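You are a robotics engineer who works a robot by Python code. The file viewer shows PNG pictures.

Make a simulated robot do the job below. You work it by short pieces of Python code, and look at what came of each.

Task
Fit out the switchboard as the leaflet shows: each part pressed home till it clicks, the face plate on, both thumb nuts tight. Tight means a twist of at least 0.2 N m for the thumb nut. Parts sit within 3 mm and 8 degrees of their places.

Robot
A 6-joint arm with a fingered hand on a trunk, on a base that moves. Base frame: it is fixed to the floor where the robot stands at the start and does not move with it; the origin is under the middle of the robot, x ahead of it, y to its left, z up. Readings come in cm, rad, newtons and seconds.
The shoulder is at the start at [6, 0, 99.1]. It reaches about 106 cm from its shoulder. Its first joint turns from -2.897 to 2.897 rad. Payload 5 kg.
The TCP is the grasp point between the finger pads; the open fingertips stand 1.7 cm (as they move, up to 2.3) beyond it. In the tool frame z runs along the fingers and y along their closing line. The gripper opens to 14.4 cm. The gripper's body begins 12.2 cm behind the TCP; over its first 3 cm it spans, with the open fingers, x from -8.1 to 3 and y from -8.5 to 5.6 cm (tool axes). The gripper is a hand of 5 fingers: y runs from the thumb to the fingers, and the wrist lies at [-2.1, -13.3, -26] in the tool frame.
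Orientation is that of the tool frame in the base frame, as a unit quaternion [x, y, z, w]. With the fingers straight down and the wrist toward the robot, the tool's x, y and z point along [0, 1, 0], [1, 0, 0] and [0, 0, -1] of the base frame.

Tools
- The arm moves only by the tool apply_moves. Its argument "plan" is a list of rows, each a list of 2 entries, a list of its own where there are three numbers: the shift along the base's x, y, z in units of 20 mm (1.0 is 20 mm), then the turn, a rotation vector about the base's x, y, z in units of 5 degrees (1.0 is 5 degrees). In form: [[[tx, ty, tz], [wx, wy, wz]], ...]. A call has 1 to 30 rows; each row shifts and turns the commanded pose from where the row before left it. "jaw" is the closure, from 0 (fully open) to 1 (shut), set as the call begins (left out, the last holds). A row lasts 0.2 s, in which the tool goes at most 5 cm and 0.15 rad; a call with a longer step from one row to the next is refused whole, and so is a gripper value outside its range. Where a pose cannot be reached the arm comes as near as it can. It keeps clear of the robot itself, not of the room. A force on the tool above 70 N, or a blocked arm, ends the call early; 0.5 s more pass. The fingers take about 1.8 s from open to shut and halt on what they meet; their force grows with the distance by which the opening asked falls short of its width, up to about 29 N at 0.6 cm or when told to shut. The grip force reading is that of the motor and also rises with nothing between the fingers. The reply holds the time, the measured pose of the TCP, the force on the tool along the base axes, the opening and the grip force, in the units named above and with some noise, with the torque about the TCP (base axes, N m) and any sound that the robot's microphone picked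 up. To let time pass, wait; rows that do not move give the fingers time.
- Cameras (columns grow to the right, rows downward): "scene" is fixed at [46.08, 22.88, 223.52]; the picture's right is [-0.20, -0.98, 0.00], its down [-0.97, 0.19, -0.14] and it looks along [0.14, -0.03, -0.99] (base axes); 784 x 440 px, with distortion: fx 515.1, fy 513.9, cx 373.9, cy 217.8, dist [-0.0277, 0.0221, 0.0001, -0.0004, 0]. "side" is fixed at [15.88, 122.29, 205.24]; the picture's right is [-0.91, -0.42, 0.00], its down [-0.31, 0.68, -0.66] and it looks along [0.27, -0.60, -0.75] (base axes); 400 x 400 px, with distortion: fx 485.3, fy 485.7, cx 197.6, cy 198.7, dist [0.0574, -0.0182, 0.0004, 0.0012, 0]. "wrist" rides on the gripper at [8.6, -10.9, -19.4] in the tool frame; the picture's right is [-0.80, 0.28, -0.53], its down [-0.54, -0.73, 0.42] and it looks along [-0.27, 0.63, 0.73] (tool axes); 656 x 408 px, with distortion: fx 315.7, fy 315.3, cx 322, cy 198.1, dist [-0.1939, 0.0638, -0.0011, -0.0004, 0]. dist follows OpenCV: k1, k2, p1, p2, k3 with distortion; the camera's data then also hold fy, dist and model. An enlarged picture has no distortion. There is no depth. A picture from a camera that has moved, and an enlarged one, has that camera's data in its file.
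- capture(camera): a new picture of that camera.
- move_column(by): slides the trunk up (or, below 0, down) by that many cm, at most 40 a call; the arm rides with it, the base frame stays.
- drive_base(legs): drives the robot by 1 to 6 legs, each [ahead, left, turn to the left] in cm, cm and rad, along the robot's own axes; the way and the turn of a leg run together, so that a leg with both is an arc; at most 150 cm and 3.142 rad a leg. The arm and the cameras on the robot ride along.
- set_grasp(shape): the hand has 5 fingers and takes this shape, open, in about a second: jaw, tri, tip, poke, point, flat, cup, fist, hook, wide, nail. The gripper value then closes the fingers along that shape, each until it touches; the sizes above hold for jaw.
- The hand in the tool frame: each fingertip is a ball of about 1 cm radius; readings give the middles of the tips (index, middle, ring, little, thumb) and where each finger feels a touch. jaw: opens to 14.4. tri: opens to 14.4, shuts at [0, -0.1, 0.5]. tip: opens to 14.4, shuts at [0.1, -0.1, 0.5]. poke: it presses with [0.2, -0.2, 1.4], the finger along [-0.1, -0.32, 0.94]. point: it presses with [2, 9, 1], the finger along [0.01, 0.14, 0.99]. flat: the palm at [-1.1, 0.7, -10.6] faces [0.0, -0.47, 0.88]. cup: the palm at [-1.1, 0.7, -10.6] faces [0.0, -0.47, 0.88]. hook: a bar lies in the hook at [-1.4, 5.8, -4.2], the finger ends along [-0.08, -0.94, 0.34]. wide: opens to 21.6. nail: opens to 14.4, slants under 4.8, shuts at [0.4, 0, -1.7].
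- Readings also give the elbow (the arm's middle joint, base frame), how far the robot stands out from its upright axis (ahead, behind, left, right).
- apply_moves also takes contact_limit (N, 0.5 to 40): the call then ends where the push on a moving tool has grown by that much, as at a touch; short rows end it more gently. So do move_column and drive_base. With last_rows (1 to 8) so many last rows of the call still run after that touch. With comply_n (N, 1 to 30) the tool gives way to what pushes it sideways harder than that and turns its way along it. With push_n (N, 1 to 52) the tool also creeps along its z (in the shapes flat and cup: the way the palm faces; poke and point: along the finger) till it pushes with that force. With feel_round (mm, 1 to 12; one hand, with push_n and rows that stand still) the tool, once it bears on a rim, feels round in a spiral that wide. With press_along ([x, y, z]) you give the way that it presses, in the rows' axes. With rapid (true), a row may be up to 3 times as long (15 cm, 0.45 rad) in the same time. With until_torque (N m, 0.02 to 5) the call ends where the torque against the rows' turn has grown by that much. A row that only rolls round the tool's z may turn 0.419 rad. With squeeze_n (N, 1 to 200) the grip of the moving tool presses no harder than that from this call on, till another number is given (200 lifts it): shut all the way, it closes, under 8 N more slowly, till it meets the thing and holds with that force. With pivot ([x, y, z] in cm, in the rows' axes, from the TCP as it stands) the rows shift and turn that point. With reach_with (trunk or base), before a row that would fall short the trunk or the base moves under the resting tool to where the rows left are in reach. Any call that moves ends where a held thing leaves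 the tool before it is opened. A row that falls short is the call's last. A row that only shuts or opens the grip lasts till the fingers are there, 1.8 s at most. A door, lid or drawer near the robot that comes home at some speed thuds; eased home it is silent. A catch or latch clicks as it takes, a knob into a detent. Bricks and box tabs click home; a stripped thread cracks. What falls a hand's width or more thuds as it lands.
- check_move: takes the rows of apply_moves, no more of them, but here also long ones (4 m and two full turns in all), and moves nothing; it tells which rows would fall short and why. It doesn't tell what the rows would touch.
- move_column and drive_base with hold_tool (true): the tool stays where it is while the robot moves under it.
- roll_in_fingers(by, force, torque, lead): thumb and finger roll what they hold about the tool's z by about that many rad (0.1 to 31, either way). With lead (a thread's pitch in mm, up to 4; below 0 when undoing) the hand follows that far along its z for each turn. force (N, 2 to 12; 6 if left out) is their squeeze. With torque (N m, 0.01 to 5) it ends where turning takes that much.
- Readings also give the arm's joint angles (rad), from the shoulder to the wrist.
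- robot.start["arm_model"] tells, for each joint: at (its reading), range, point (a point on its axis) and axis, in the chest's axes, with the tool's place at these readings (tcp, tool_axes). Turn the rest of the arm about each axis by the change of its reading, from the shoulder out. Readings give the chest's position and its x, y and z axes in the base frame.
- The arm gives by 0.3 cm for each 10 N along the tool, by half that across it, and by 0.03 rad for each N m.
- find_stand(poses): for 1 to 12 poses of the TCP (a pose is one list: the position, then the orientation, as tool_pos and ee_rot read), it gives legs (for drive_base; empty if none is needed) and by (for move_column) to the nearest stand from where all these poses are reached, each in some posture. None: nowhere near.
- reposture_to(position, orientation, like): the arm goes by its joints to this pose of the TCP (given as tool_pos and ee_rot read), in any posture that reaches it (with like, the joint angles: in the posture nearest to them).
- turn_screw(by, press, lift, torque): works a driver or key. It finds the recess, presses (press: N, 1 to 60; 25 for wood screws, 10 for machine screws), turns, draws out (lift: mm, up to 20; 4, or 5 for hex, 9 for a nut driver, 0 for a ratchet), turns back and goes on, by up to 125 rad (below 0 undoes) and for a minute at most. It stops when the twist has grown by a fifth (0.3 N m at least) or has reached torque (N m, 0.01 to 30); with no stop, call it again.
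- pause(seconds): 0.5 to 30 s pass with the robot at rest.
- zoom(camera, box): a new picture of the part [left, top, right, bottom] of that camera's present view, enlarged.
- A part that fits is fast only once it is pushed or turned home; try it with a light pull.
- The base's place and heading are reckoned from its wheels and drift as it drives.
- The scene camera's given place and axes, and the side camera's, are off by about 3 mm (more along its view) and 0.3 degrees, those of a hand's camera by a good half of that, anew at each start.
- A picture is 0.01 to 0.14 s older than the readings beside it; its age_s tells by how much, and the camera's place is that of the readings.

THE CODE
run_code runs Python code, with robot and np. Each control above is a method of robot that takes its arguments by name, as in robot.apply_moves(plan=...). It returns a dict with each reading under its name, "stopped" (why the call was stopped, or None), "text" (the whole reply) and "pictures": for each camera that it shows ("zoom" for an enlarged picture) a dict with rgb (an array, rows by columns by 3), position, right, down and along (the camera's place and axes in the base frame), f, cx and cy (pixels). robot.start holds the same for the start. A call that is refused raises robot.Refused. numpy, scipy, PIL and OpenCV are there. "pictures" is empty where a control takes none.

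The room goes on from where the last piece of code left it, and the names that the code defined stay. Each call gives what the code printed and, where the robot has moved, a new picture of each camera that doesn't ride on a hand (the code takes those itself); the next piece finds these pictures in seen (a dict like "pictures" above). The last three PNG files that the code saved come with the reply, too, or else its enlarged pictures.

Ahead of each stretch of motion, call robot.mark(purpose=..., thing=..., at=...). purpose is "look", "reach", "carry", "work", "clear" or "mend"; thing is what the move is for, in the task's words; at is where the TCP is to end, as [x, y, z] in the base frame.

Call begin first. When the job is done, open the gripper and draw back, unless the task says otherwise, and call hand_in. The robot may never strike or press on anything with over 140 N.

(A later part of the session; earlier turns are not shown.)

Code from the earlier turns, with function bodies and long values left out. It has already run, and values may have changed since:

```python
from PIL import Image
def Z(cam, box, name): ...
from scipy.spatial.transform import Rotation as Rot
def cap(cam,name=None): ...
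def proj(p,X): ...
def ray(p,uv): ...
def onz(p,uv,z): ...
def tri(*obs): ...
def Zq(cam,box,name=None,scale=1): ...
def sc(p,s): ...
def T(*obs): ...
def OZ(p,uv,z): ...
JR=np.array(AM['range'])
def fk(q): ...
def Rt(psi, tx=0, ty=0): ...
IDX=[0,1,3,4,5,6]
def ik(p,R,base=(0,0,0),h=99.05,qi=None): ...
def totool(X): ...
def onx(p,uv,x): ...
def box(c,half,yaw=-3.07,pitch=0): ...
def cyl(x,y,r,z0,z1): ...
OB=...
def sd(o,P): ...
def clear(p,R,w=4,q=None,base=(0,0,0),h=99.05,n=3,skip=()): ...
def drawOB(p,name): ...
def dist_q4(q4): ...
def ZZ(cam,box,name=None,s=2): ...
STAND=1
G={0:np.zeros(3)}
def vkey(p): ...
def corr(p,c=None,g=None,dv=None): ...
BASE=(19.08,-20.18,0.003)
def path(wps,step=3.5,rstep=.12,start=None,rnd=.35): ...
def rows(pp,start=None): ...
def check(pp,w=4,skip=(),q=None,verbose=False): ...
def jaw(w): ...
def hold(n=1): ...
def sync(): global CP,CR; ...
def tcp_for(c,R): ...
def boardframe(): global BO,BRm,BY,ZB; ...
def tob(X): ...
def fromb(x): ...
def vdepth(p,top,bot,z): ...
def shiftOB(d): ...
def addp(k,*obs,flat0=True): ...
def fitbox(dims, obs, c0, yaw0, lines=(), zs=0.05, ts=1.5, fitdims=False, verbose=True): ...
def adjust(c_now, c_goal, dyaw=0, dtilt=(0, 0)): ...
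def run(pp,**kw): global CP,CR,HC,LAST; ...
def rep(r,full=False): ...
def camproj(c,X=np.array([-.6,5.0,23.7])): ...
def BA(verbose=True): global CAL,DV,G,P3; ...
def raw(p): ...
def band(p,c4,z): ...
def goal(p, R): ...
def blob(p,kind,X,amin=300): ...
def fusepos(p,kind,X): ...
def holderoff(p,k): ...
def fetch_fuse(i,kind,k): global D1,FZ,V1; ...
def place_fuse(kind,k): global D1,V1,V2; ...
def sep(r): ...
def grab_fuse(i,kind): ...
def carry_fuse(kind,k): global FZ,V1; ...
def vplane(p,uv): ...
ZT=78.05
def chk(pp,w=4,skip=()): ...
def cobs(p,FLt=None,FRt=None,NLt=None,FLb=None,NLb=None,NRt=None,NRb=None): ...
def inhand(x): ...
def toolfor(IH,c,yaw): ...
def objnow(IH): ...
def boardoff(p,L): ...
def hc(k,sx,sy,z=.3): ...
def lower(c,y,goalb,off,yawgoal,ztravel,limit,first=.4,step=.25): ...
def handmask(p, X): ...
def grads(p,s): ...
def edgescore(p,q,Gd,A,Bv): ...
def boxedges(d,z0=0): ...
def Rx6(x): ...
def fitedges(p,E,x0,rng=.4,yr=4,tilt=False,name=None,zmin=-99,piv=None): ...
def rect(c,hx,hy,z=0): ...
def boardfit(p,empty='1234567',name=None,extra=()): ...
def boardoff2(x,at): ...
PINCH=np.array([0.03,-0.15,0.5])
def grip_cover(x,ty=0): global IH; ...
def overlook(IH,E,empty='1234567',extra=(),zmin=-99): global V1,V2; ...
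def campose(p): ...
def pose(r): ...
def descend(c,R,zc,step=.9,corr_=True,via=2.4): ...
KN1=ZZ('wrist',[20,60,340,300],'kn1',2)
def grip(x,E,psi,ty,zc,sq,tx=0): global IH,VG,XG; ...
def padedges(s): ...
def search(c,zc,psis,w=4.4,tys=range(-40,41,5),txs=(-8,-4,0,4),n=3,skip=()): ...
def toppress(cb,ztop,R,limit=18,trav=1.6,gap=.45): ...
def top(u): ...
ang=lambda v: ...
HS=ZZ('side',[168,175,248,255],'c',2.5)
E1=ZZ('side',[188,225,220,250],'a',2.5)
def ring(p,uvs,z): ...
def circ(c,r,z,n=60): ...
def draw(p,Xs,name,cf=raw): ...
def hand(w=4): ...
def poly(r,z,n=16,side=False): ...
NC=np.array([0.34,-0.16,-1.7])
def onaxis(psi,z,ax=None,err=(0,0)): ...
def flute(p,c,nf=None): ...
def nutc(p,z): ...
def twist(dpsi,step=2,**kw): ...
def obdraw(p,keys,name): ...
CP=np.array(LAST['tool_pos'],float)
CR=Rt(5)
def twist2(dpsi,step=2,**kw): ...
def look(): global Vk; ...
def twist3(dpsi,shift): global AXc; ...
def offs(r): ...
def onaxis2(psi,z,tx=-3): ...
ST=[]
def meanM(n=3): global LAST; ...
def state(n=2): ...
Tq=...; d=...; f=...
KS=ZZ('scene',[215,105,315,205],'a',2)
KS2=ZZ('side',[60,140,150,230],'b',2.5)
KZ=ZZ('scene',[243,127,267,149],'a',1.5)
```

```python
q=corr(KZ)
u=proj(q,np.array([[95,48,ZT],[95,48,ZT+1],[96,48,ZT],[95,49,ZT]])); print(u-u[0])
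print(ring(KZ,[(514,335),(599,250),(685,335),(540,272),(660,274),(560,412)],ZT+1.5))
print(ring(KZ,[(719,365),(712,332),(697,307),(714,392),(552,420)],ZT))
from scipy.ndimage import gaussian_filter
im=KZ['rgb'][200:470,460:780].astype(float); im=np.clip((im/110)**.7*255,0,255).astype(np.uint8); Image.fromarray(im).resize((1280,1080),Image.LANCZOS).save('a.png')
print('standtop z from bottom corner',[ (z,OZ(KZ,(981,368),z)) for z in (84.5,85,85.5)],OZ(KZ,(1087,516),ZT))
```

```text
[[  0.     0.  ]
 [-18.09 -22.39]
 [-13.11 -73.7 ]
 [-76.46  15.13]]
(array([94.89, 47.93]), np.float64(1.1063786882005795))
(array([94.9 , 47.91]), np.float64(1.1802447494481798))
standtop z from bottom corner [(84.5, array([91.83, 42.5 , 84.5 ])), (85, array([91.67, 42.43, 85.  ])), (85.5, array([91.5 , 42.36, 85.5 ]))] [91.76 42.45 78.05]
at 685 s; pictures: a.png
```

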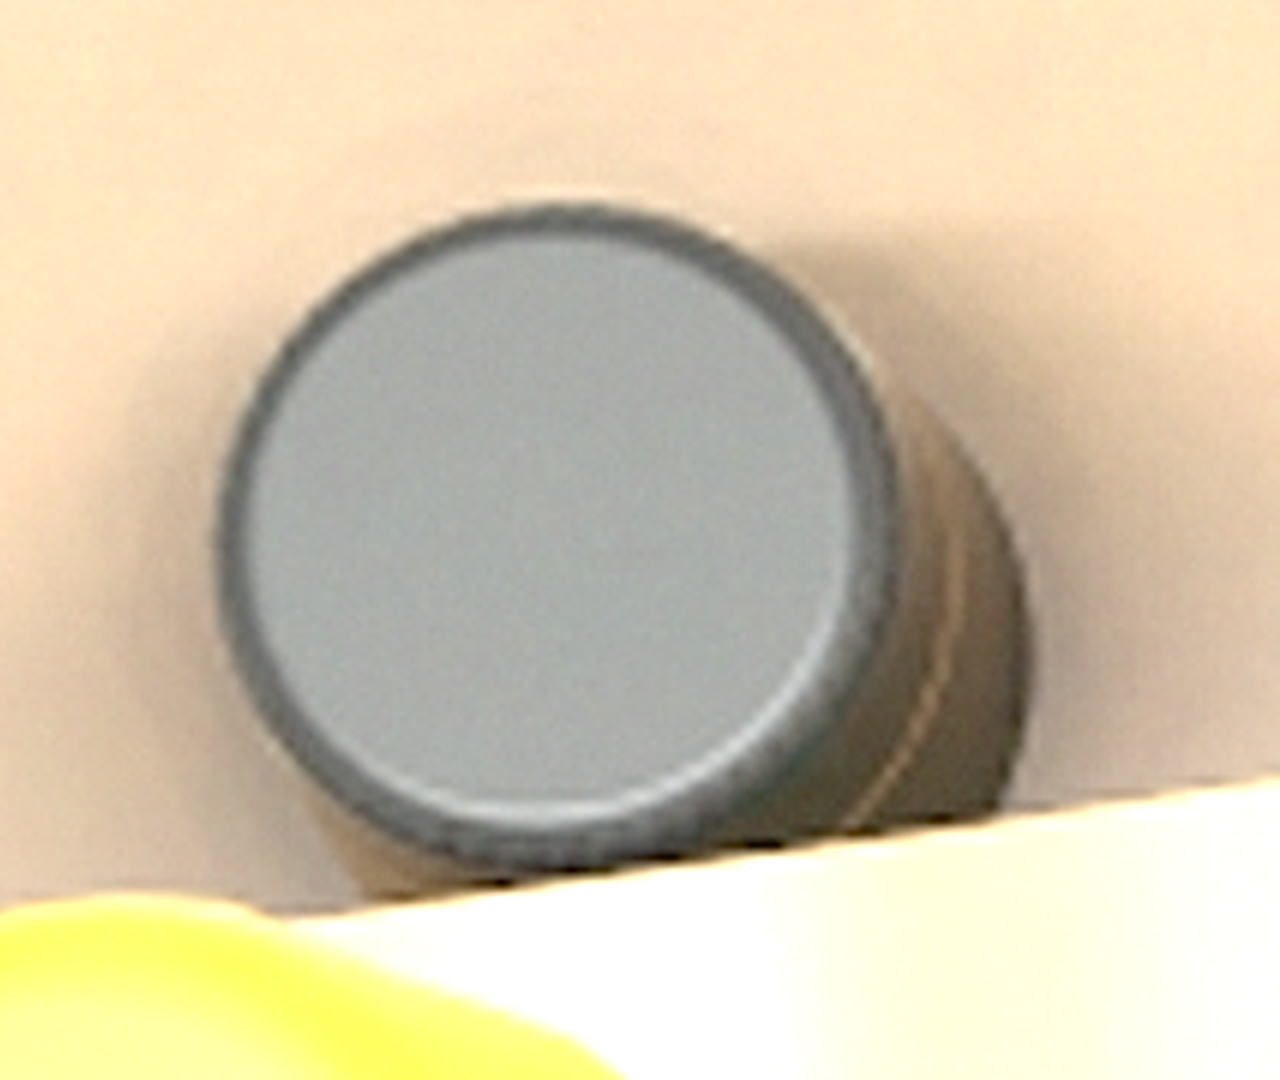

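```python
L1=ZZ('scene',[215,40,345,130],'a',2); L2=ZZ('side',[0,95,130,225],'b',3)
```

```text
at 685 s; pictures: a.png, b.png
```

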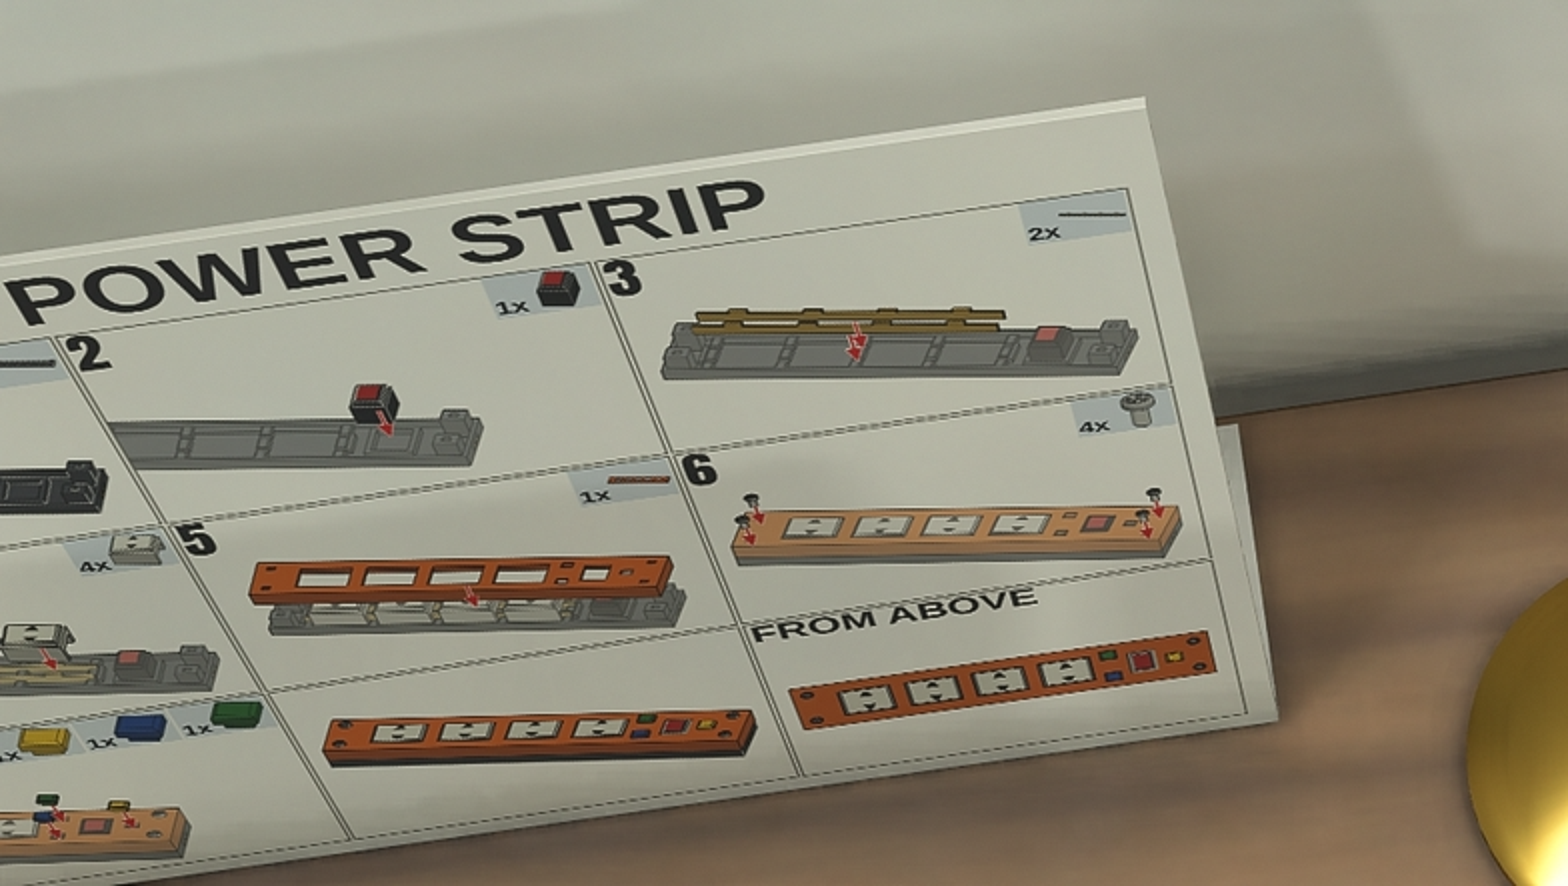

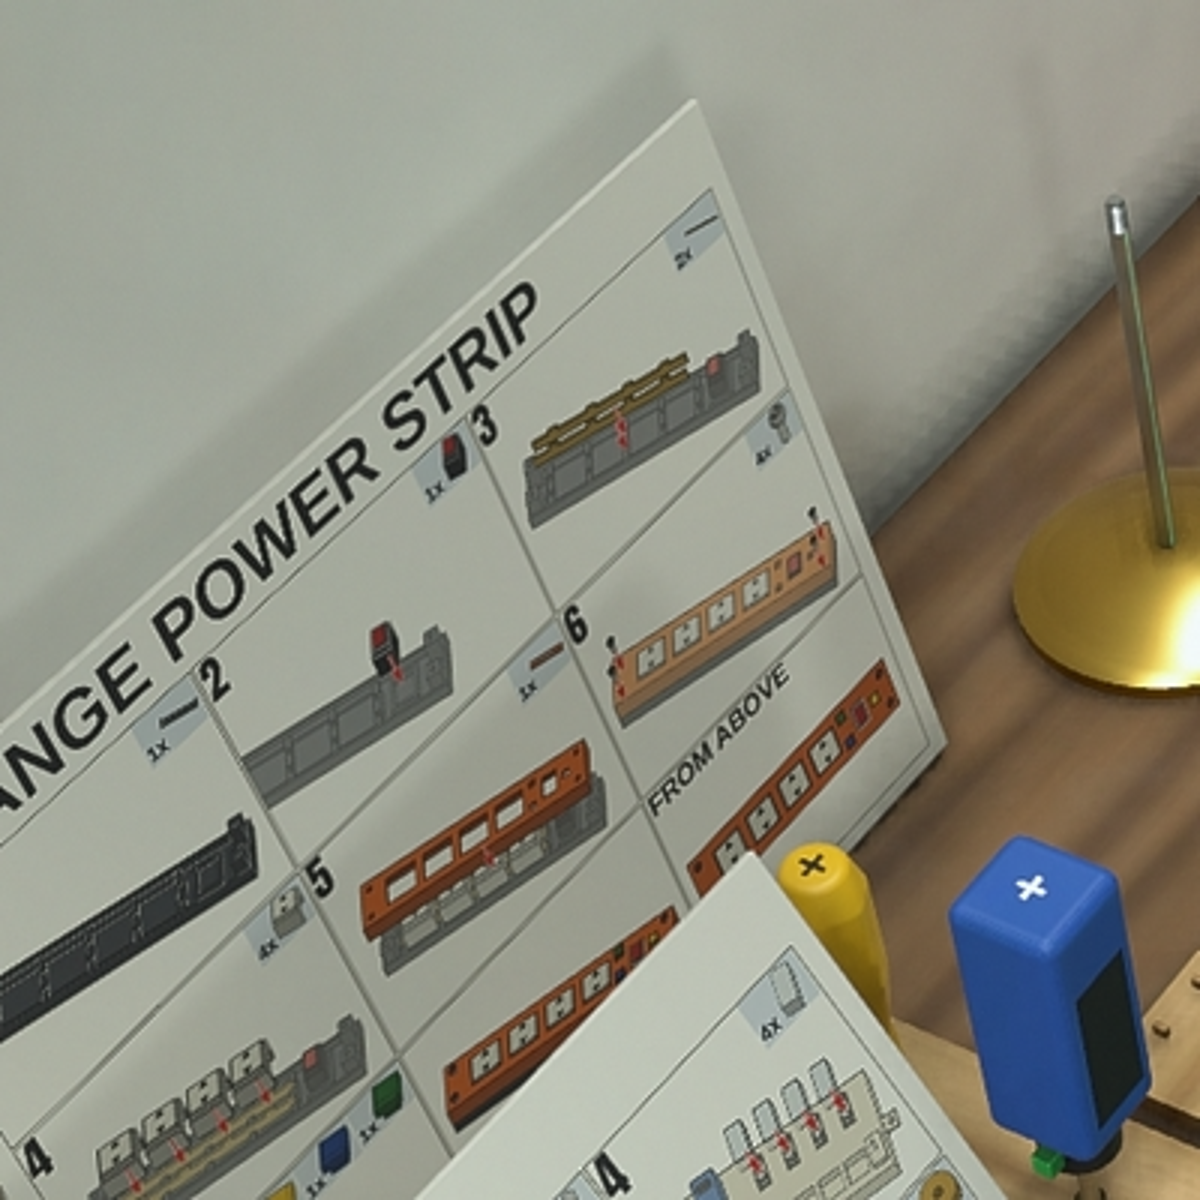

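```python
prs=[((1128,188),(712,189)),((594,262),(466,416)),((53,337),(195,671)),((672,455),(557,612)),((168,523),(299,864)),((740,625),(641,803)),((267,692),(400,1056)),((1171,385),(789,390)),((1211,560),(860,575)),((1246,712),(930,742)),((1146,108),(697,104))]
PLs=np.array([T((L1,a),(L2,b)) for a,b in prs]); print(PLs)
A_=np.c_[np.ones(len(PLs)),PLs[:,1]-48,PLs[:,2]-ZT]; s_=np.linalg.lstsq(A_,PLs[:,0],rcond=None)[0]; print(s_,np.degrees(np.arctan(s_[1:])),(A_@s_-PLs[:,0]).std())
pit=np.degrees(np.arctan(s_[2])); OB['leaf2']=box([s_[0]+s_[1]*(46.3-48)+s_[2]*15.2+.3,46.3,ZT+15.2],[.3,21,15.4],-np.degrees(np.arctan(s_[1])),pit)
OB['stand']=box([91.76-9.55+.19,42.45+3.6+.51,81.4],[9.55,3.62,3.38]); OB['strip']=box([95.4,62.4,78.45],[1.3,6.45,.45])
# yellow handle radius
for u in [(614,375),(699,362)]: print(OZ(KS,u,97.3))
for u in [(367,255),(655,300),(385,335)]: print(vdepth.__doc__,u) if False else None
obdraw(KS,['stand','strip','leaf2'],'a')
draw(KN1,[circ([86.88,46.5],1.7,z) for z in (97,95,92,89,87)],'b',corr)
```

```text
[[103.02  25.87 104.85]
 [103.78  39.22 104.89]
 [104.48  52.67 104.93]
 [102.21  39.33  96.48]
 [103.01  52.69  96.53]
 [100.78  39.49  87.62]
 [101.5   52.86  87.64]
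 [101.54  26.03  96.17]
 [100.05  26.15  87.53]
 [ 98.45  26.22  79.23]
 [103.56  24.98 107.75]]
[99.49  0.05  0.18] [ 3.08 10.05] 0.049513631588030585
[87.   47.59 97.3 ]
[86.89 45.15 97.3 ]
at 685 s; pictures: a.png, b.png
```

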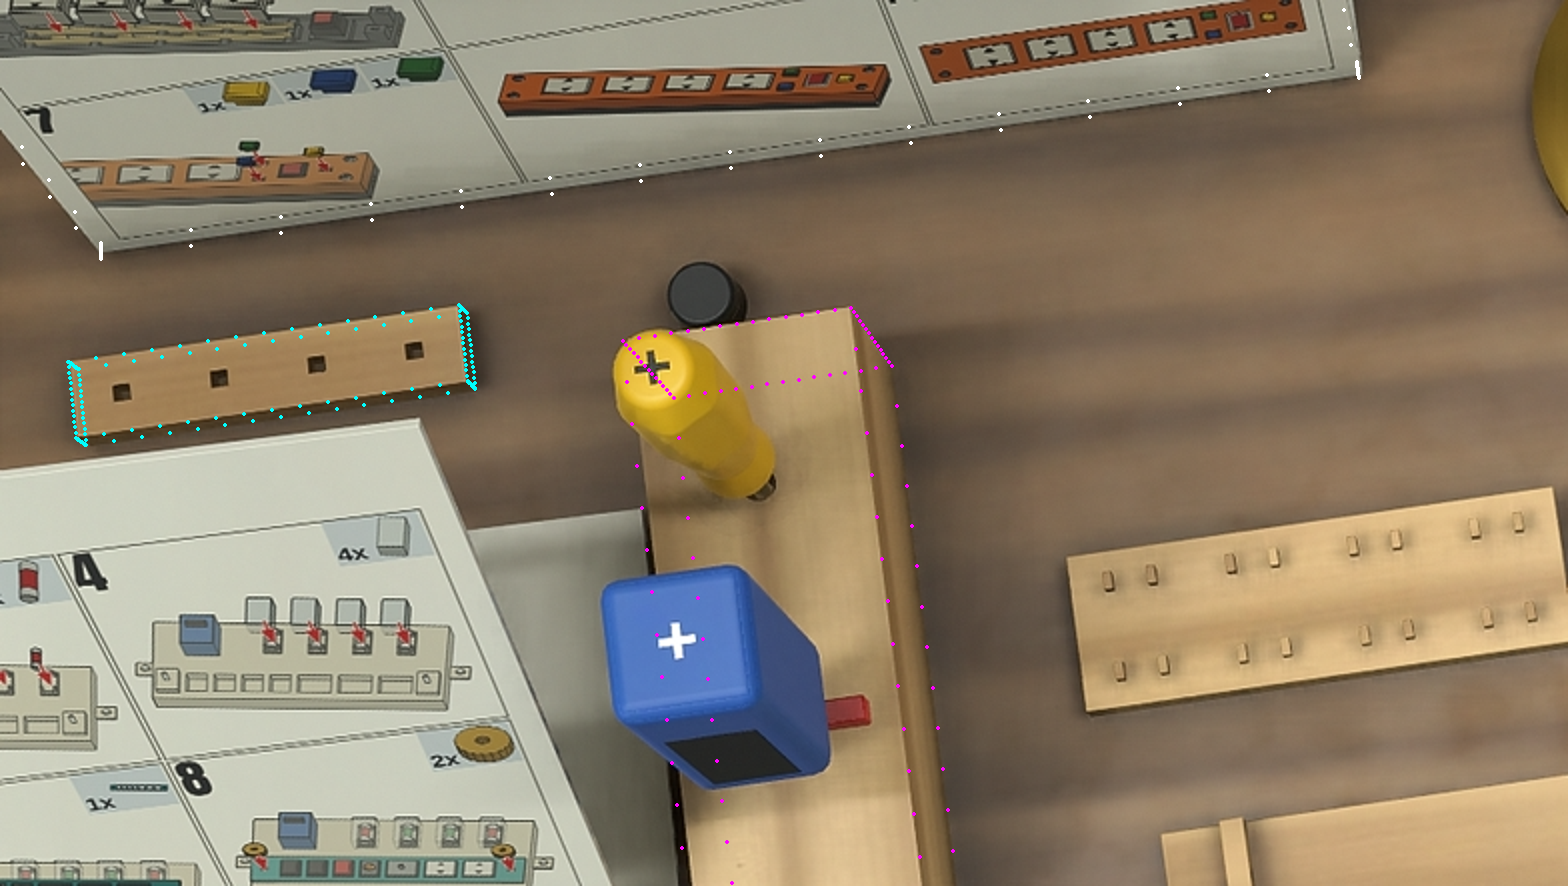

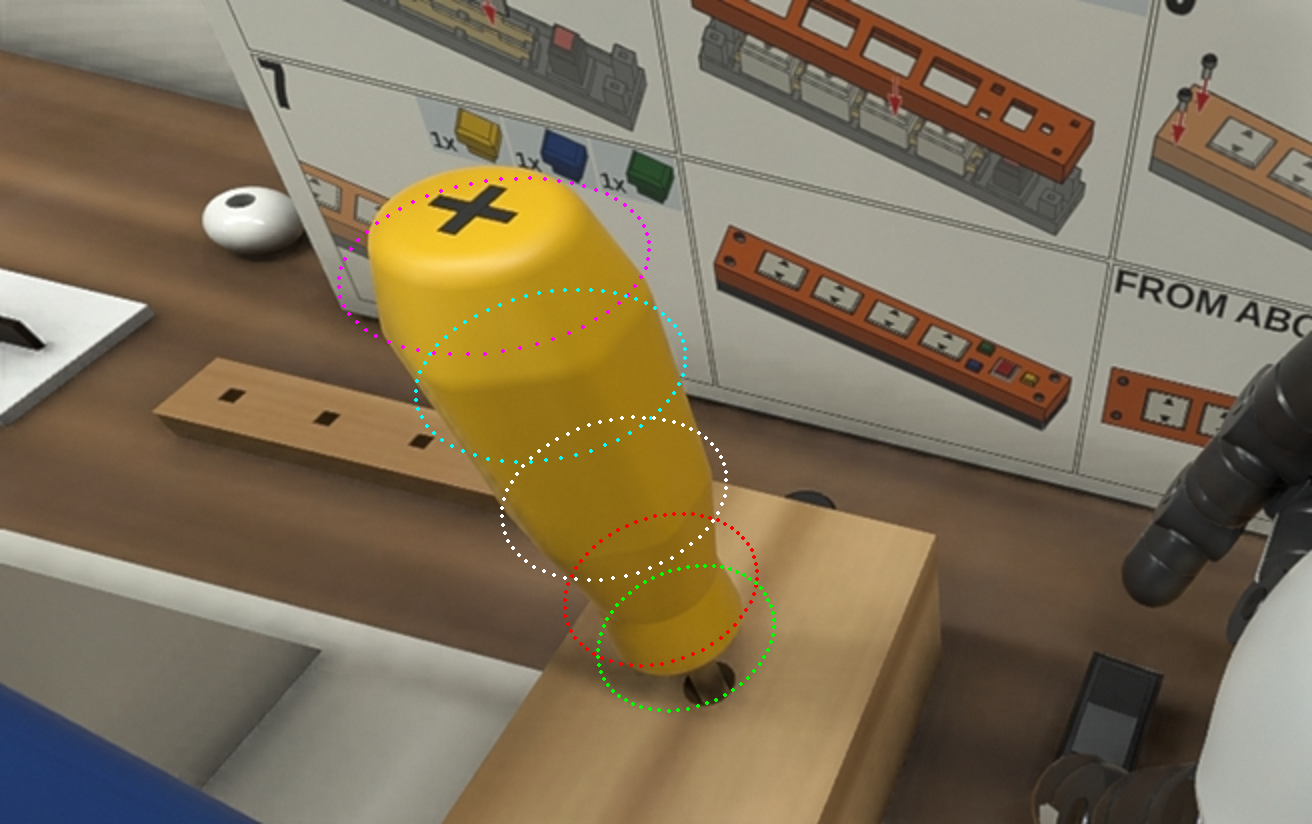

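```python
KN=np.array([94.9,47.92,ZT]); OB['yellow']=('c',np.array([86.86,46.45,91.5]),1.6,6.25)
OB['nutL']=('c',np.r_[53.4,36.63,82.4],1.32,.75)
near=['leaf2','stand','yellow','blue','leaf1','strip','rod','rodfoot','backwall']
def cl(p,R,HS,keys=near):
    N_,S_=HS; P_=p+S_[:,:3]@R.T; out=[]
    for k in keys:
        d=sd(OB[k],P_)-S_[:,3]; i=d.argmin(); out.append((round(float(d[i]),2),k,N_[i]))
    return sorted(out)
res={}
for shp,pc_,zc in [('nail',NC,1.15),('tip',PINCH,1.45)]:
    SHAPE=shp; HS_=hand(3.1); L=[]
    for psi in range(-180,180,6):
        for ty_ in range(-42,43,3):
            for tx_ in (-12,-6,0,6,12):
                R=Rt(psi,tx_,ty_); p=KN+[0,0,zc]-R@pc_; c_=cl(p,R,HS_,near[:5]); L.append((c_[0][0],psi,ty_,tx_,c_[:3]))
    L.sort(key=lambda a:-a[0]); res[shp]=L; print(shp)
    for l in L[:8]: print('  ',l)
    print('  tx0'); 
    for l in [l for l in L if l[3]==0][:4]: print('  ',l)
SHAPE='nail'
```

```text
nail
   (0.66, 114, -15, 6, [(0.66, 'leaf2', 'curl'), (0.66, 'yellow', 'palm'), (0.87, 'stand', 'thumb')])
   (0.61, 120, -12, 12, [(0.61, 'stand', 'tip'), (0.88, 'leaf2', 'curl'), (1.0, 'yellow', 'palm')])
   (0.58, 120, -9, 12, [(0.58, 'leaf2', 'wrist'), (0.59, 'stand', 'tip'), (1.63, 'yellow', 'palm')])
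   (0.53, 114, -12, 12, [(0.53, 'leaf2', 'curl'), (0.95, 'stand', 'tip'), (1.15, 'yellow', 'palm')])
   (0.52, 114, -15, 12, [(0.52, 'yellow', 'palm'), (0.72, 'stand', 'thumb'), (0.81, 'leaf2', 'curl')])
   (0.47, 114, -15, 0, [(0.47, 'leaf2', 'wrist'), (0.52, 'stand', 'idx'), (0.66, 'yellow', 'palm')])
   (0.44, 108, -15, 12, [(0.44, 'stand', 'thumb'), (0.46, 'leaf2', 'curl'), (0.57, 'yellow', 'palm')])
   (0.42, 120, -15, 6, [(0.42, 'yellow', 'palm'), (0.55, 'stand', 'tip'), (0.95, 'leaf2', 'curl')])
  tx0
   (0.47, 114, -15, 0, [(0.47, 'leaf2', 'wrist'), (0.52, 'stand', 'idx'), (0.66, 'yellow', 'palm')])
   (0.27, 108, -15, 0, [(0.27, 'leaf2', 'curl'), (0.59, 'stand', 'thumb'), (0.75, 'yellow', 'palm')])
   (0.19, 108, -18, 0, [(0.19, 'yellow', 'palm'), (0.24, 'stand', 'thumb'), (0.58, 'leaf2', 'curl')])
   (0.11, 114, -18, 0, [(0.11, 'yellow', 'palm'), (0.37, 'stand', 'idx'), (0.78, 'leaf2', 'curl')])
tip
   (0.9, 108, -9, 12, [(0.9, 'stand', 'idx'), (1.1, 'leaf2', 'curl'), (1.31, 'yellow', 'palm')])
   (0.78, 108, -9, 6, [(0.78, 'stand', 'idx'), (0.91, 'leaf2', 'curl'), (1.3, 'yellow', 'palm')])
   (0.73, 102, -12, 0, [(0.73, 'stand', 'idx'), (0.73, 'yellow', 'palm'), (0.86, 'leaf2', 'curl')])
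   (0.73, 108, -6, 12, [(0.73, 'leaf2', 'curl'), (0.94, 'stand', 'idx'), (2.16, 'yellow', 'palm')])
   (0.62, 102, -12, 6, [(0.62, 'yellow', 'palm'), (0.89, 'leaf2', 'curl'), (0.98, 'stand', 'thumb')])
   (0.59, 114, -6, 12, [(0.59, 'stand', 'idx'), (1.08, 'leaf2', 'curl'), (1.92, 'yellow', 'palm')])
   (0.56, 114, -9, 12, [(0.56, 'stand', 'idx'), (1.17, 'yellow', 'palm'), (1.43, 'leaf2', 'curl')])
   (0.54, 108, -12, 6, [(0.54, 'yellow', 'palm'), (0.71, 'stand', 'idx'), (1.29, 'leaf2', 'curl')])
  tx0
   (0.73, 102, -12, 0, [(0.73, 'stand', 'idx'), (0.73, 'yellow', 'palm'), (0.86, 'leaf2', 'curl')])
   (0.52, 108, -9, 0, [(0.52, 'stand', 'idx'), (0.6, 'leaf2', 'wrist'), (1.26, 'yellow', 'palm')])
   (0.47, 102, -9, 0, [(0.47, 'leaf2', 'curl'), (0.83, 'stand', 'idx'), (1.41, 'yellow', 'palm')])
   (0.46, 96, -12, 0, [(0.46, 'leaf2', 'curl'), (0.58, 'yellow', 'palm'), (0.68, 'stand', 'thumb')])
at 685 s; pictures: none, as the robot has not moved
```

```python
SHAPE='tip'; HS_=hand(3.0); L=[]
for psi in range(96,116,2):
    for ty_ in np.arange(-14,-5,1.):
        for tx_ in (0,2,4):
            R=Rt(psi,tx_,ty_); p=KN+[0,0,1.45]-R@PINCH; c_=cl(p,R,HS_,near[:5]); L.append((c_[0][0],psi,ty_,tx_,c_[:3]))
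L.sort(key=lambda a:-a[0])
for l in L[:6]: print(l)
print(JR)
Rk=Rt(104,2,-11); pk=KN+[0,0,1.45]-Rk@PINCH; SH=fromb([-4.51,-1.61,3.3])
for bx,by in [(19.1,8),(21,4),(21,8),(21,12),(19.1,14),(19.1,22)]:
  for h in (90,99):
    b=(bx,by,0.003); q,e=ik(pk,Rk,b,h,np.array([-.3,.6,0,1.2,-.3,.8,-1.8])); q2,e2=ik(pk+[0,0,10],Rk,b,h,q)
    s=f'{bx,by,h} pick e{e:.1f},{e2:.1f} {np.round(q[IDX],2)} arm{[c for c in clear(pk,Rk,3,q,b,h,n=9) if c[2]=="arm"][:1]}'
    for psi in (104,125,140):
        R=Rt(psi,2,-11); p=SH-R@PINCH; qq=q.copy()
        for t in np.linspace(0,1,6): qq,e3=ik(pk*(1-t)+p*t,Rt(104+(psi-104)*t,2,-11),b,h,qq)
        s+=f'\n      place {psi} e{e3:.1f} {np.round(qq[IDX],2)}'
    print(s)
SHAPE='nail'
```

```text
(0.84, 104, np.float64(-11.0), 4, [(0.84, 'yellow', 'palm'), (0.85, 'stand', 'idx'), (0.92, 'leaf2', 'curl')])
(0.79, 104, np.float64(-10.0), 4, [(0.79, 'leaf2', 'curl'), (0.88, 'stand', 'idx'), (1.1, 'yellow', 'palm')])
(0.77, 104, np.float64(-10.0), 2, [(0.77, 'leaf2', 'curl'), (0.8, 'stand', 'idx'), (1.16, 'yellow', 'palm')])
(0.77, 106, np.float64(-9.0), 4, [(0.77, 'leaf2', 'curl'), (0.79, 'stand', 'idx'), (1.35, 'yellow', 'palm')])
(0.76, 102, np.float64(-11.0), 4, [(0.76, 'leaf2', 'curl'), (0.85, 'yellow', 'palm'), (0.96, 'stand', 'idx')])
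(0.76, 104, np.float64(-11.0), 2, [(0.76, 'stand', 'idx'), (0.9, 'leaf2', 'curl'), (0.91, 'yellow', 'palm')])
[[-2.86  2.86]
 [-1.47  2.06]
 [ 0.    0.  ]
 [ 0.03  2.57]
 [-2.86  2.86]
 [-2.86  2.86]
 [-3.    3.  ]]
(19.1, 8, 90) pick e0.0,1.5 [-0.37  1.19  0.3   0.08  1.68 -2.04] arm[(6.6, 'backwall', 'arm')]
      place 104 e0.0 [-0.01 -0.44  2.43  0.27  1.44 -2.55]
      place 125 e0.0 [-0.03 -0.3   2.32  0.12  1.65 -2.91]
      place 140 e1.7 [-0.14 -0.23  2.25 -0.01  1.72 -2.99]
(19.1, 8, 99) pick e0.0,0.1 [-0.37  1.15  0.6   0.23  1.41 -2.09] arm[(6.6, 'backwall', 'arm')]
      place 104 e0.2 [-0.01 -0.28  2.56  0.45  1.19 -2.67]
      place 125 e0.0 [-0.03 -0.15  2.44  0.27  1.38 -2.97]
      place 140 e1.9 [-0.15 -0.09  2.36  0.12  1.44 -2.99]
(21, 4, 90) pick e0.0,1.4 [-0.43  1.15  0.37  0.1   1.6  -1.98] arm[(6.6, 'backwall', 'arm')]
      place 104 e0.0 [-0.16 -0.49  2.47  0.32  1.35 -2.38]
      place 125 e0.0 [-0.17 -0.34  2.36  0.19  1.57 -2.77]
      place 140 e0.2 [-0.2  -0.25  2.28  0.06  1.7  -2.99]
(21, 4, 99) pick e0.0,0.0 [-0.43  1.14  0.63  0.24  1.36 -2.02] arm[(6.6, 'backwall', 'arm')]
      place 104 e1.0 [-0.17 -0.29  2.56  0.48  1.12 -2.51]
      place 125 e0.0 [-0.17 -0.19  2.48  0.35  1.3  -2.85]
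      place 140 e0.6 [-0.22 -0.11  2.39  0.21  1.41 -2.99]
(21, 8, 90) pick e0.0,0.6 [-0.38  1.01  0.64  0.17  1.51 -2.05] arm[(6.6, 'backwall', 'arm')]
      place 104 e0.0 [-0.01 -0.51  2.48  0.26  1.46 -2.54]
      place 125 e0.0 [-0.03 -0.36  2.37  0.11  1.66 -2.9 ]
      place 140 e1.6 [-0.14 -0.29  2.3  -0.01  1.73 -2.99]
(21, 8, 99) pick e0.0,0.0 [-0.38  1.05  0.79  0.28  1.32 -2.1 ] arm[(6.6, 'backwall', 'arm')]
      place 104 e1.2 [-0.02 -0.29  2.56  0.4   1.23 -2.64]
      place 125 e0.0 [-0.03 -0.21  2.49  0.27  1.38 -2.96]
      place 140 e1.8 [-0.15 -0.15  2.41  0.13  1.44 -2.99]
(21, 12, 90) pick e0.0,0.0 [-0.33  0.93  0.78  0.2   1.49 -2.12] arm[(6.6, 'backwall', 'arm')]
      place 104 e0.0 [ 0.15 -0.5   2.47  0.19  1.57 -2.7 ]
      place 125 e0.6 [ 0.07 -0.36  2.37  0.03  1.73 -2.99]
      place 140 e3.1 [-0.08 -0.31  2.31 -0.08  1.74 -2.99]
(21, 12, 99) pick e0.0,0.0 [-0.33  0.98  0.91  0.31  1.31 -2.18] arm[(6.6, 'backwall', 'arm')]
      place 104 e1.1 [ 0.14 -0.29  2.56  0.33  1.33 -2.78]
      place 125 e0.9 [ 0.06 -0.22  2.49  0.18  1.43 -2.99]
      place 140 e3.0 [-0.08 -0.17  2.42  0.05  1.46 -2.99]
(19.1, 14, 90) pick e0.0,0.5 [-0.29  0.99  0.67  0.16  1.56 -2.15] arm[(6.6, 'backwall', 'arm')]
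      place 104 e0.0 [ 0.21 -0.42  2.42  0.17  1.59 -2.77]
      place 125 e1.2 [ 0.11 -0.3   2.31  0.    1.73 -2.99]
      place 140 e3.9 [-0.04 -0.26  2.26 -0.11  1.74 -2.99]
(19.1, 14, 99) pick e0.0,0.0 [-0.29  1.04  0.81  0.27  1.38 -2.2 ] arm[(6.6, 'backwall', 'arm')]
      place 104 e0.0 [ 0.21 -0.27  2.55  0.34  1.32 -2.85]
      place 125 e1.5 [ 0.09 -0.16  2.43  0.15  1.43 -2.99]
      place 140 e3.7 [-0.04 -0.12  2.37  0.01  1.46 -2.99]
(19.1, 22, 90) pick e0.0,0.0 [-0.18  0.89  0.85  0.18  1.57 -2.29] arm[(6.1, 'blue', 'arm')]
      place 104 e0.6 [ 0.44 -0.34  2.35  0.03  1.73 -2.99]
      place 125 e4.2 [ 0.23 -0.28  2.28 -0.13  1.74 -2.99]
      place 140 e6.8 [ 0.08 -0.27  2.26 -0.24  1.74 -2.99]
(19.1, 22, 99) pick e0.0,0.0 [-0.18  0.95  0.96  0.29  1.39 -2.34] arm[(6.6, 'backwall', 'arm')]
      place 104 e0.9 [ 0.43 -0.2   2.47  0.18  1.42 -2.99]
      place 125 e4.0 [ 0.23 -0.14  2.39 -0.01  1.47 -2.99]
      place 140 e6.2 [ 0.09 -0.12  2.36 -0.13  1.48 -2.99]
at 685 s; pictures: none, as the robot has not moved
```

```python
def P7(p,R): return list(map(float,p))+list(map(float,Rot.from_matrix(R).as_quat()))
Rk=Rt(104,2,-10.5); pk=KN+[0,0,1.45]-Rk@PINCH; Rp=Rt(118,2,-10.5); pl=SH-Rp@PINCH
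fs=robot.find_stand(poses=[P7(pk,Rk),P7(pk+[0,0,9],Rk),P7(pl,Rp),P7(pl+[0,0,4],Rp)]); print(fs['text'][:400])
SHAPE='tip'
for bx,by,h in [(20,8,96),(20,10,96),(19.1,10,96),(19.1,12,95)]:
    b=(bx,by,0.003); q,e=ik(pk,Rk,b,h,np.array([-.3,.6,0,1.2,-.3,.8,-1.8])); q2,e2=ik(pk+[0,0,9],Rk,b,h,q); qq=q.copy()
    for t in np.linspace(0,1,6): qq,e3=ik(pk*(1-t)+pl*t,Rt(104+14*t,2,-10.5),b,h,qq)
    q5,e5=ik(pl+[0,0,4],Rp,b,h,qq)
    print(bx,by,h,q[IDX],q2[IDX],round(e2,2),qq[IDX],q5[IDX],round(e3,2))
SHAPE='nail'
print(G,STAND,BASE)
```

```text
legs: [[30.0, 22.5, 0.0], [0.0, 0.0, 0.262]]
by: -10.0
20 8 96 [-0.37  1.09  0.63  0.21  1.44 -2.07] [-0.37  1.21  0.21  0.03  1.78 -2.03] 0.01 [-0.02 -0.28  2.46  0.27  1.41 -2.83] [-0.02 -0.34  2.41  0.2   1.54 -2.8 ] 0.0
20 10 96 [-0.35  1.05  0.71  0.23  1.43 -2.11] [-0.35  1.06  0.47  0.09  1.67 -2.07] 0.0 [ 0.04 -0.28  2.46  0.23  1.46 -2.89] [ 0.04 -0.34  2.41  0.16  1.58 -2.86] 0.0
19.1 10 96 [-0.34  1.1   0.62  0.2   1.47 -2.11] [-0.34  1.21  0.21  0.03  1.8  -2.06] 0.09 [ 0.04 -0.25  2.44  0.23  1.45 -2.89] [ 0.04 -0.31  2.38  0.16  1.57 -2.86] 0.0
19.1 12 95 [-0.32  1.05  0.68  0.2   1.48 -2.14] [-0.32  1.11  0.36  0.05  1.76 -2.1 ] 0.0 [ 0.11 -0.26  2.42  0.18  1.52 -2.94] [ 0.11 -0.32  2.37  0.11  1.65 -2.92] 0.0
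{0: array([ 0.  , -0.27,  0.03])} 1 (19.08, -20.18, 0.003)
at 685 s; pictures: scene, side
```

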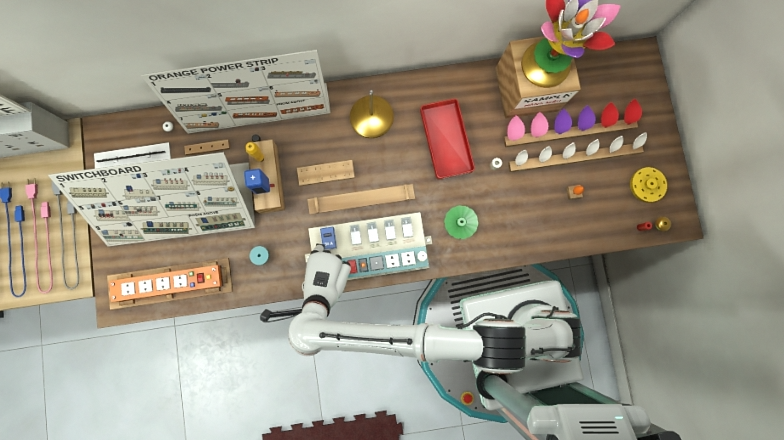

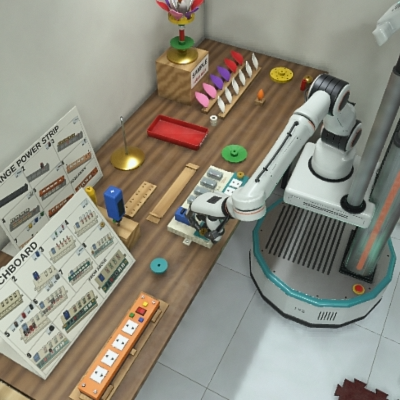

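```python
robot.mark(purpose='clear',thing='thumb nut',at=list(CP+[0,0,7.5]))
r=run(hold(1)+path([(CP+[0,0,1.5],CR)],step=.8),jaw=jaw(3.6))
r=robot.move_column(by=6); LAST=r; print(r['text'][:200])
robot.mark(purpose='reach',thing='knob',at=list(pk))
r=robot.drive_base(legs=[[1.1,30,0]],hold_tool=True); LAST=r; print(r['text'])
```

```text
t 687.4 pos [53.54 35.75 82.87] err [0.14 0.03 0.07] [ 0.01  0.16 -0.07] F [-0.2, -0.4, 0.3] M [0.02, -0.04, 0.0] w 3.83 g 0.0 tips [ 0.32  2.87 -1.53] [ 0.39 -3.01 -1.76]
   > heard: pop
clock: 688.7
tool_pos: [53.47, 35.69, 88.73]
ee_rot: [0.829, 0.559, 0.013, 0.02]
wrist_force: [0.3, 0.1, -0.8]
moment: [0.0, -0.01, -0.01]
width: 3.76
grip_force: 0.1
shape: nail
fingertips: [[0.32, 2
clock: 695.1
tool_pos: [53.39, 36.21, 88.8]
ee_rot: [0.831, 0.556, 0.013, 0.02]
wrist_force: [0.7, -0.5, 0.0]
moment: [-0.03, -0.02, -0.02]
width: 3.76
grip_force: 0.0
shape: nail
fingertips: [[0.32, 2.87, -1.53], [-1.21, -0.51, -6.72], [-3.51, -1.07, -7.94], [-5.18, -1.18, -8.79], [0.39, -3.01, -1.76]]
joint angles: [-1.147, -0.265, 0.0, 2.356, -1.159, 1.365, 1.511]
elbow: [23.58, 5.3, 131.27]
trunk travel left (down, up): [-37.0, 22.0]
robot x, y, heading: [19.98, 10.56, -0.003]
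stands out: [41.8, 31.9, 40.9, 31.9]
chest position: [19.91, 10.48, 96.0]
chest axes: [[1.0, -0.0027, 0.0], [0.0027, 1.0, -0.001], [0.0, 0.001, 1.0]]
at 695 s; pictures: scene, side
```

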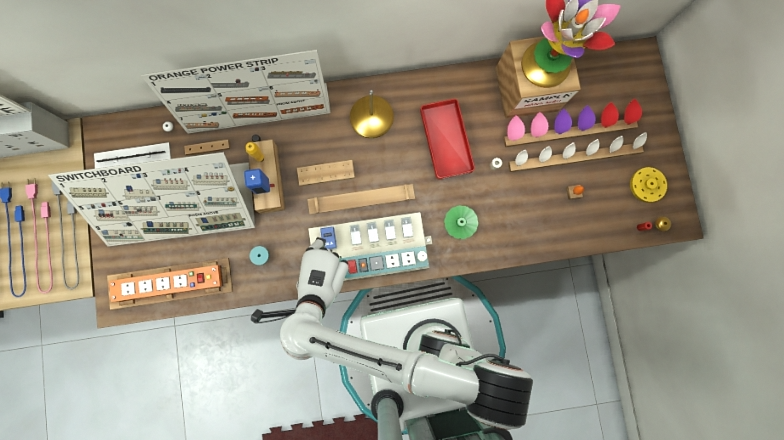

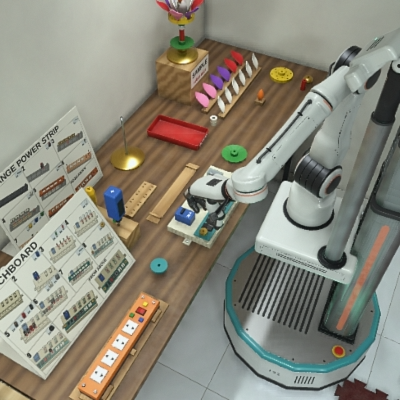

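```python
A=ZZ('side',[160,170,250,260],'a',3); STAND=2; B=ZZ('wrist',[150,150,500,408],'b',2); C=ZZ('scene',[300,210,435,290],'c',2)
```

```text
at 695 s; pictures: a.png, b.png, c.png
```

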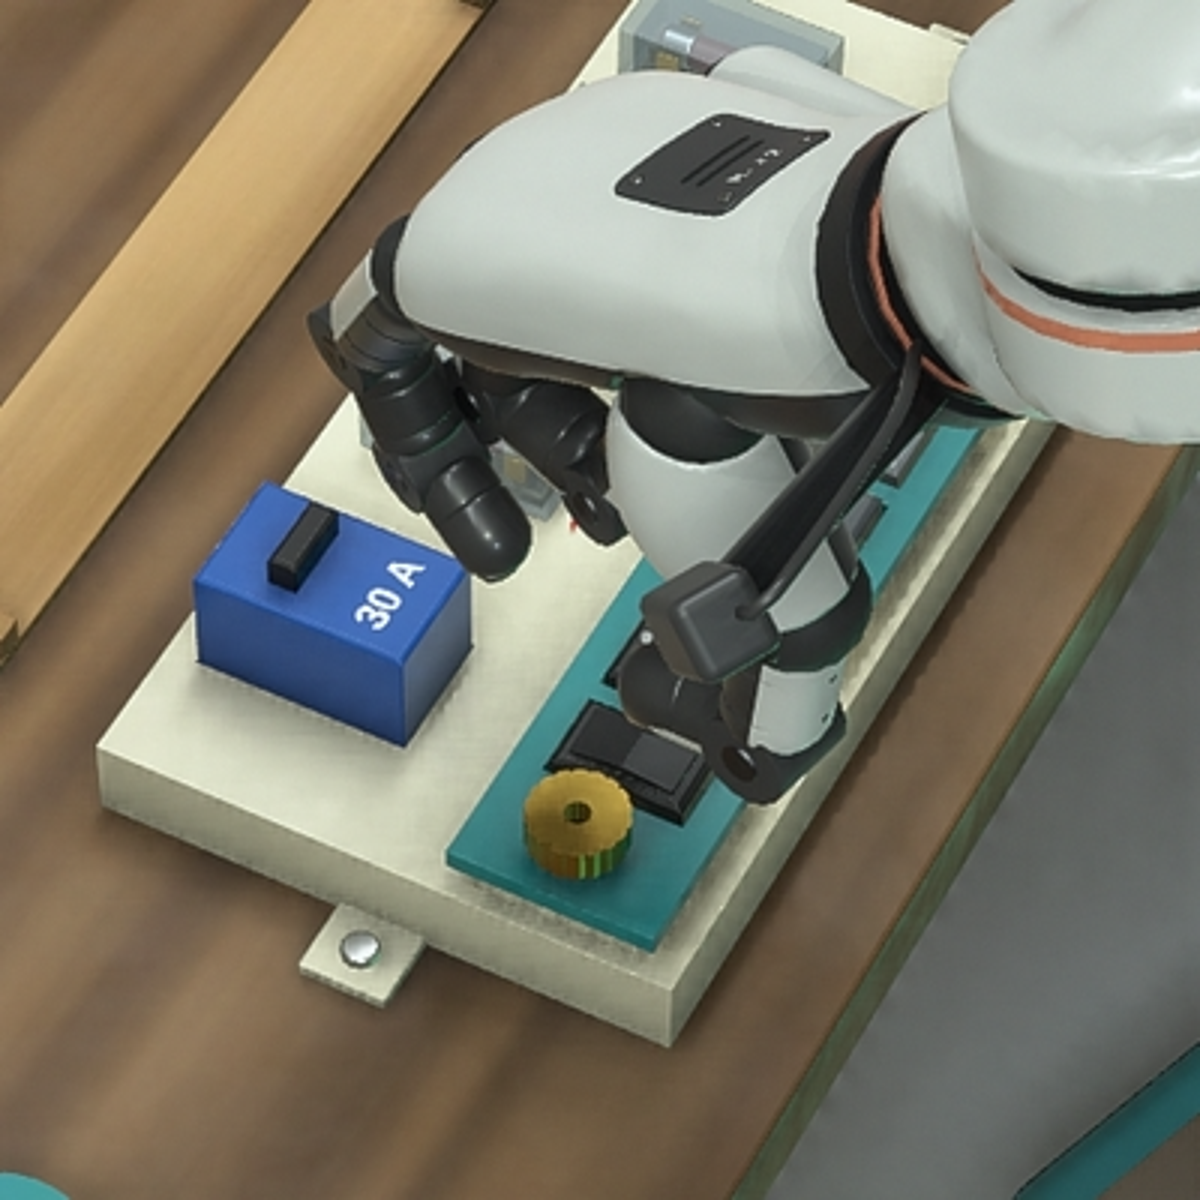

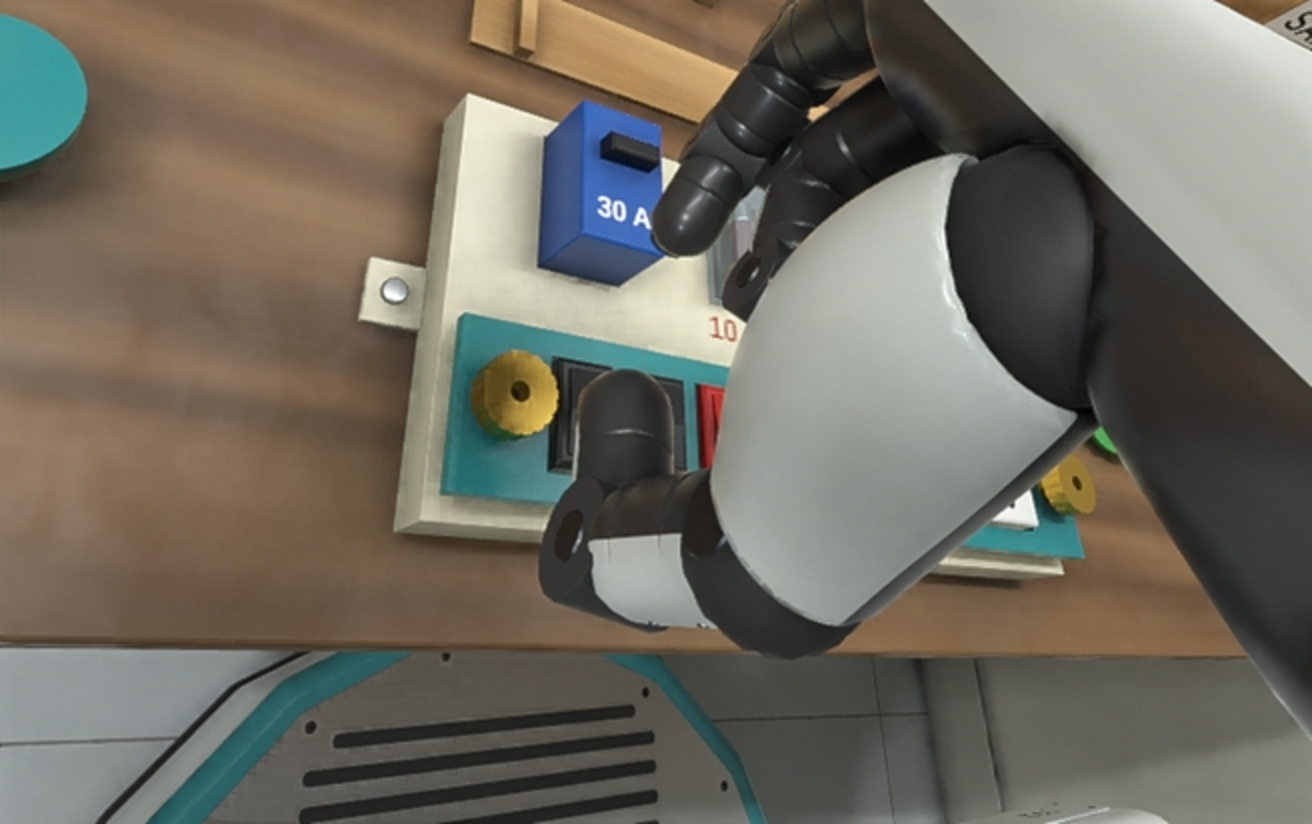

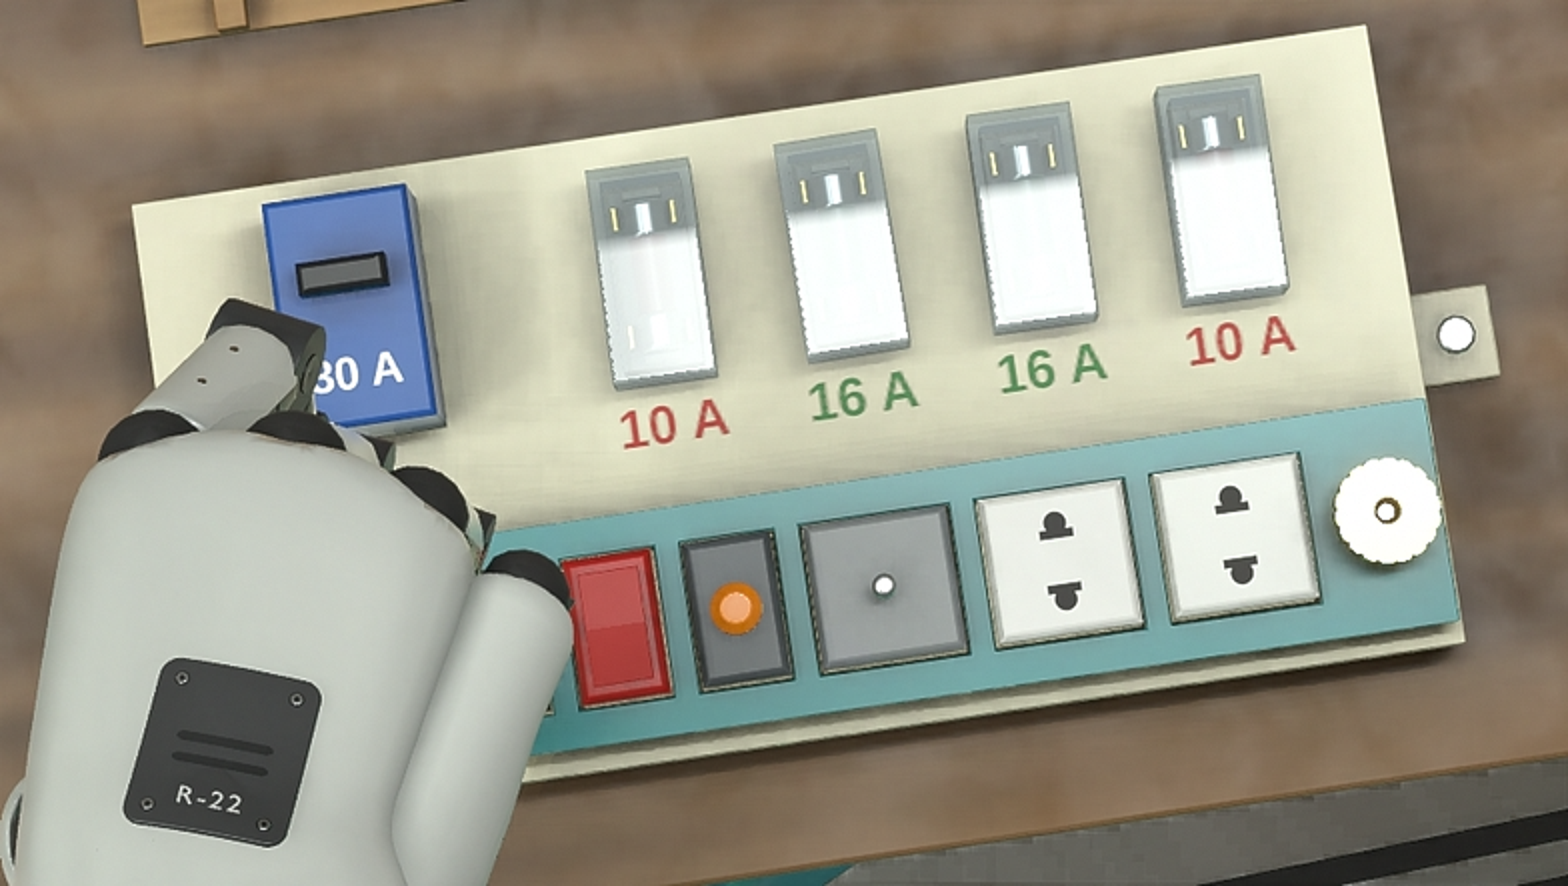

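```python
HS2=ZZ('side',[168,175,248,255],None,2.5)
def cmpim(a,b,name,crop=None,s=1):
    A_=a['rgb'].astype(float);B_=b['rgb'].astype(float); g=lambda x:x.mean(2)
    im=np.dstack([g(A_),g(B_),g(B_)]); im=Image.fromarray(np.clip(im*1.2,0,255).astype(np.uint8))
    if crop: im=im.crop(crop)
    im.resize((int(im.width*s),int(im.height*s)),Image.LANCZOS).save(name+'.png')
cmpim(HS,HS2,'a',(40,360,640,860),2)
E1b=ZZ('side',[188,225,220,250],None,2.5); cmpim(E1,E1b,'b')
BK=ZZ('side',[172,203,200,231],'c',2.5)
```

```text
at 695 s; pictures: a.png, b.png, c.png
```

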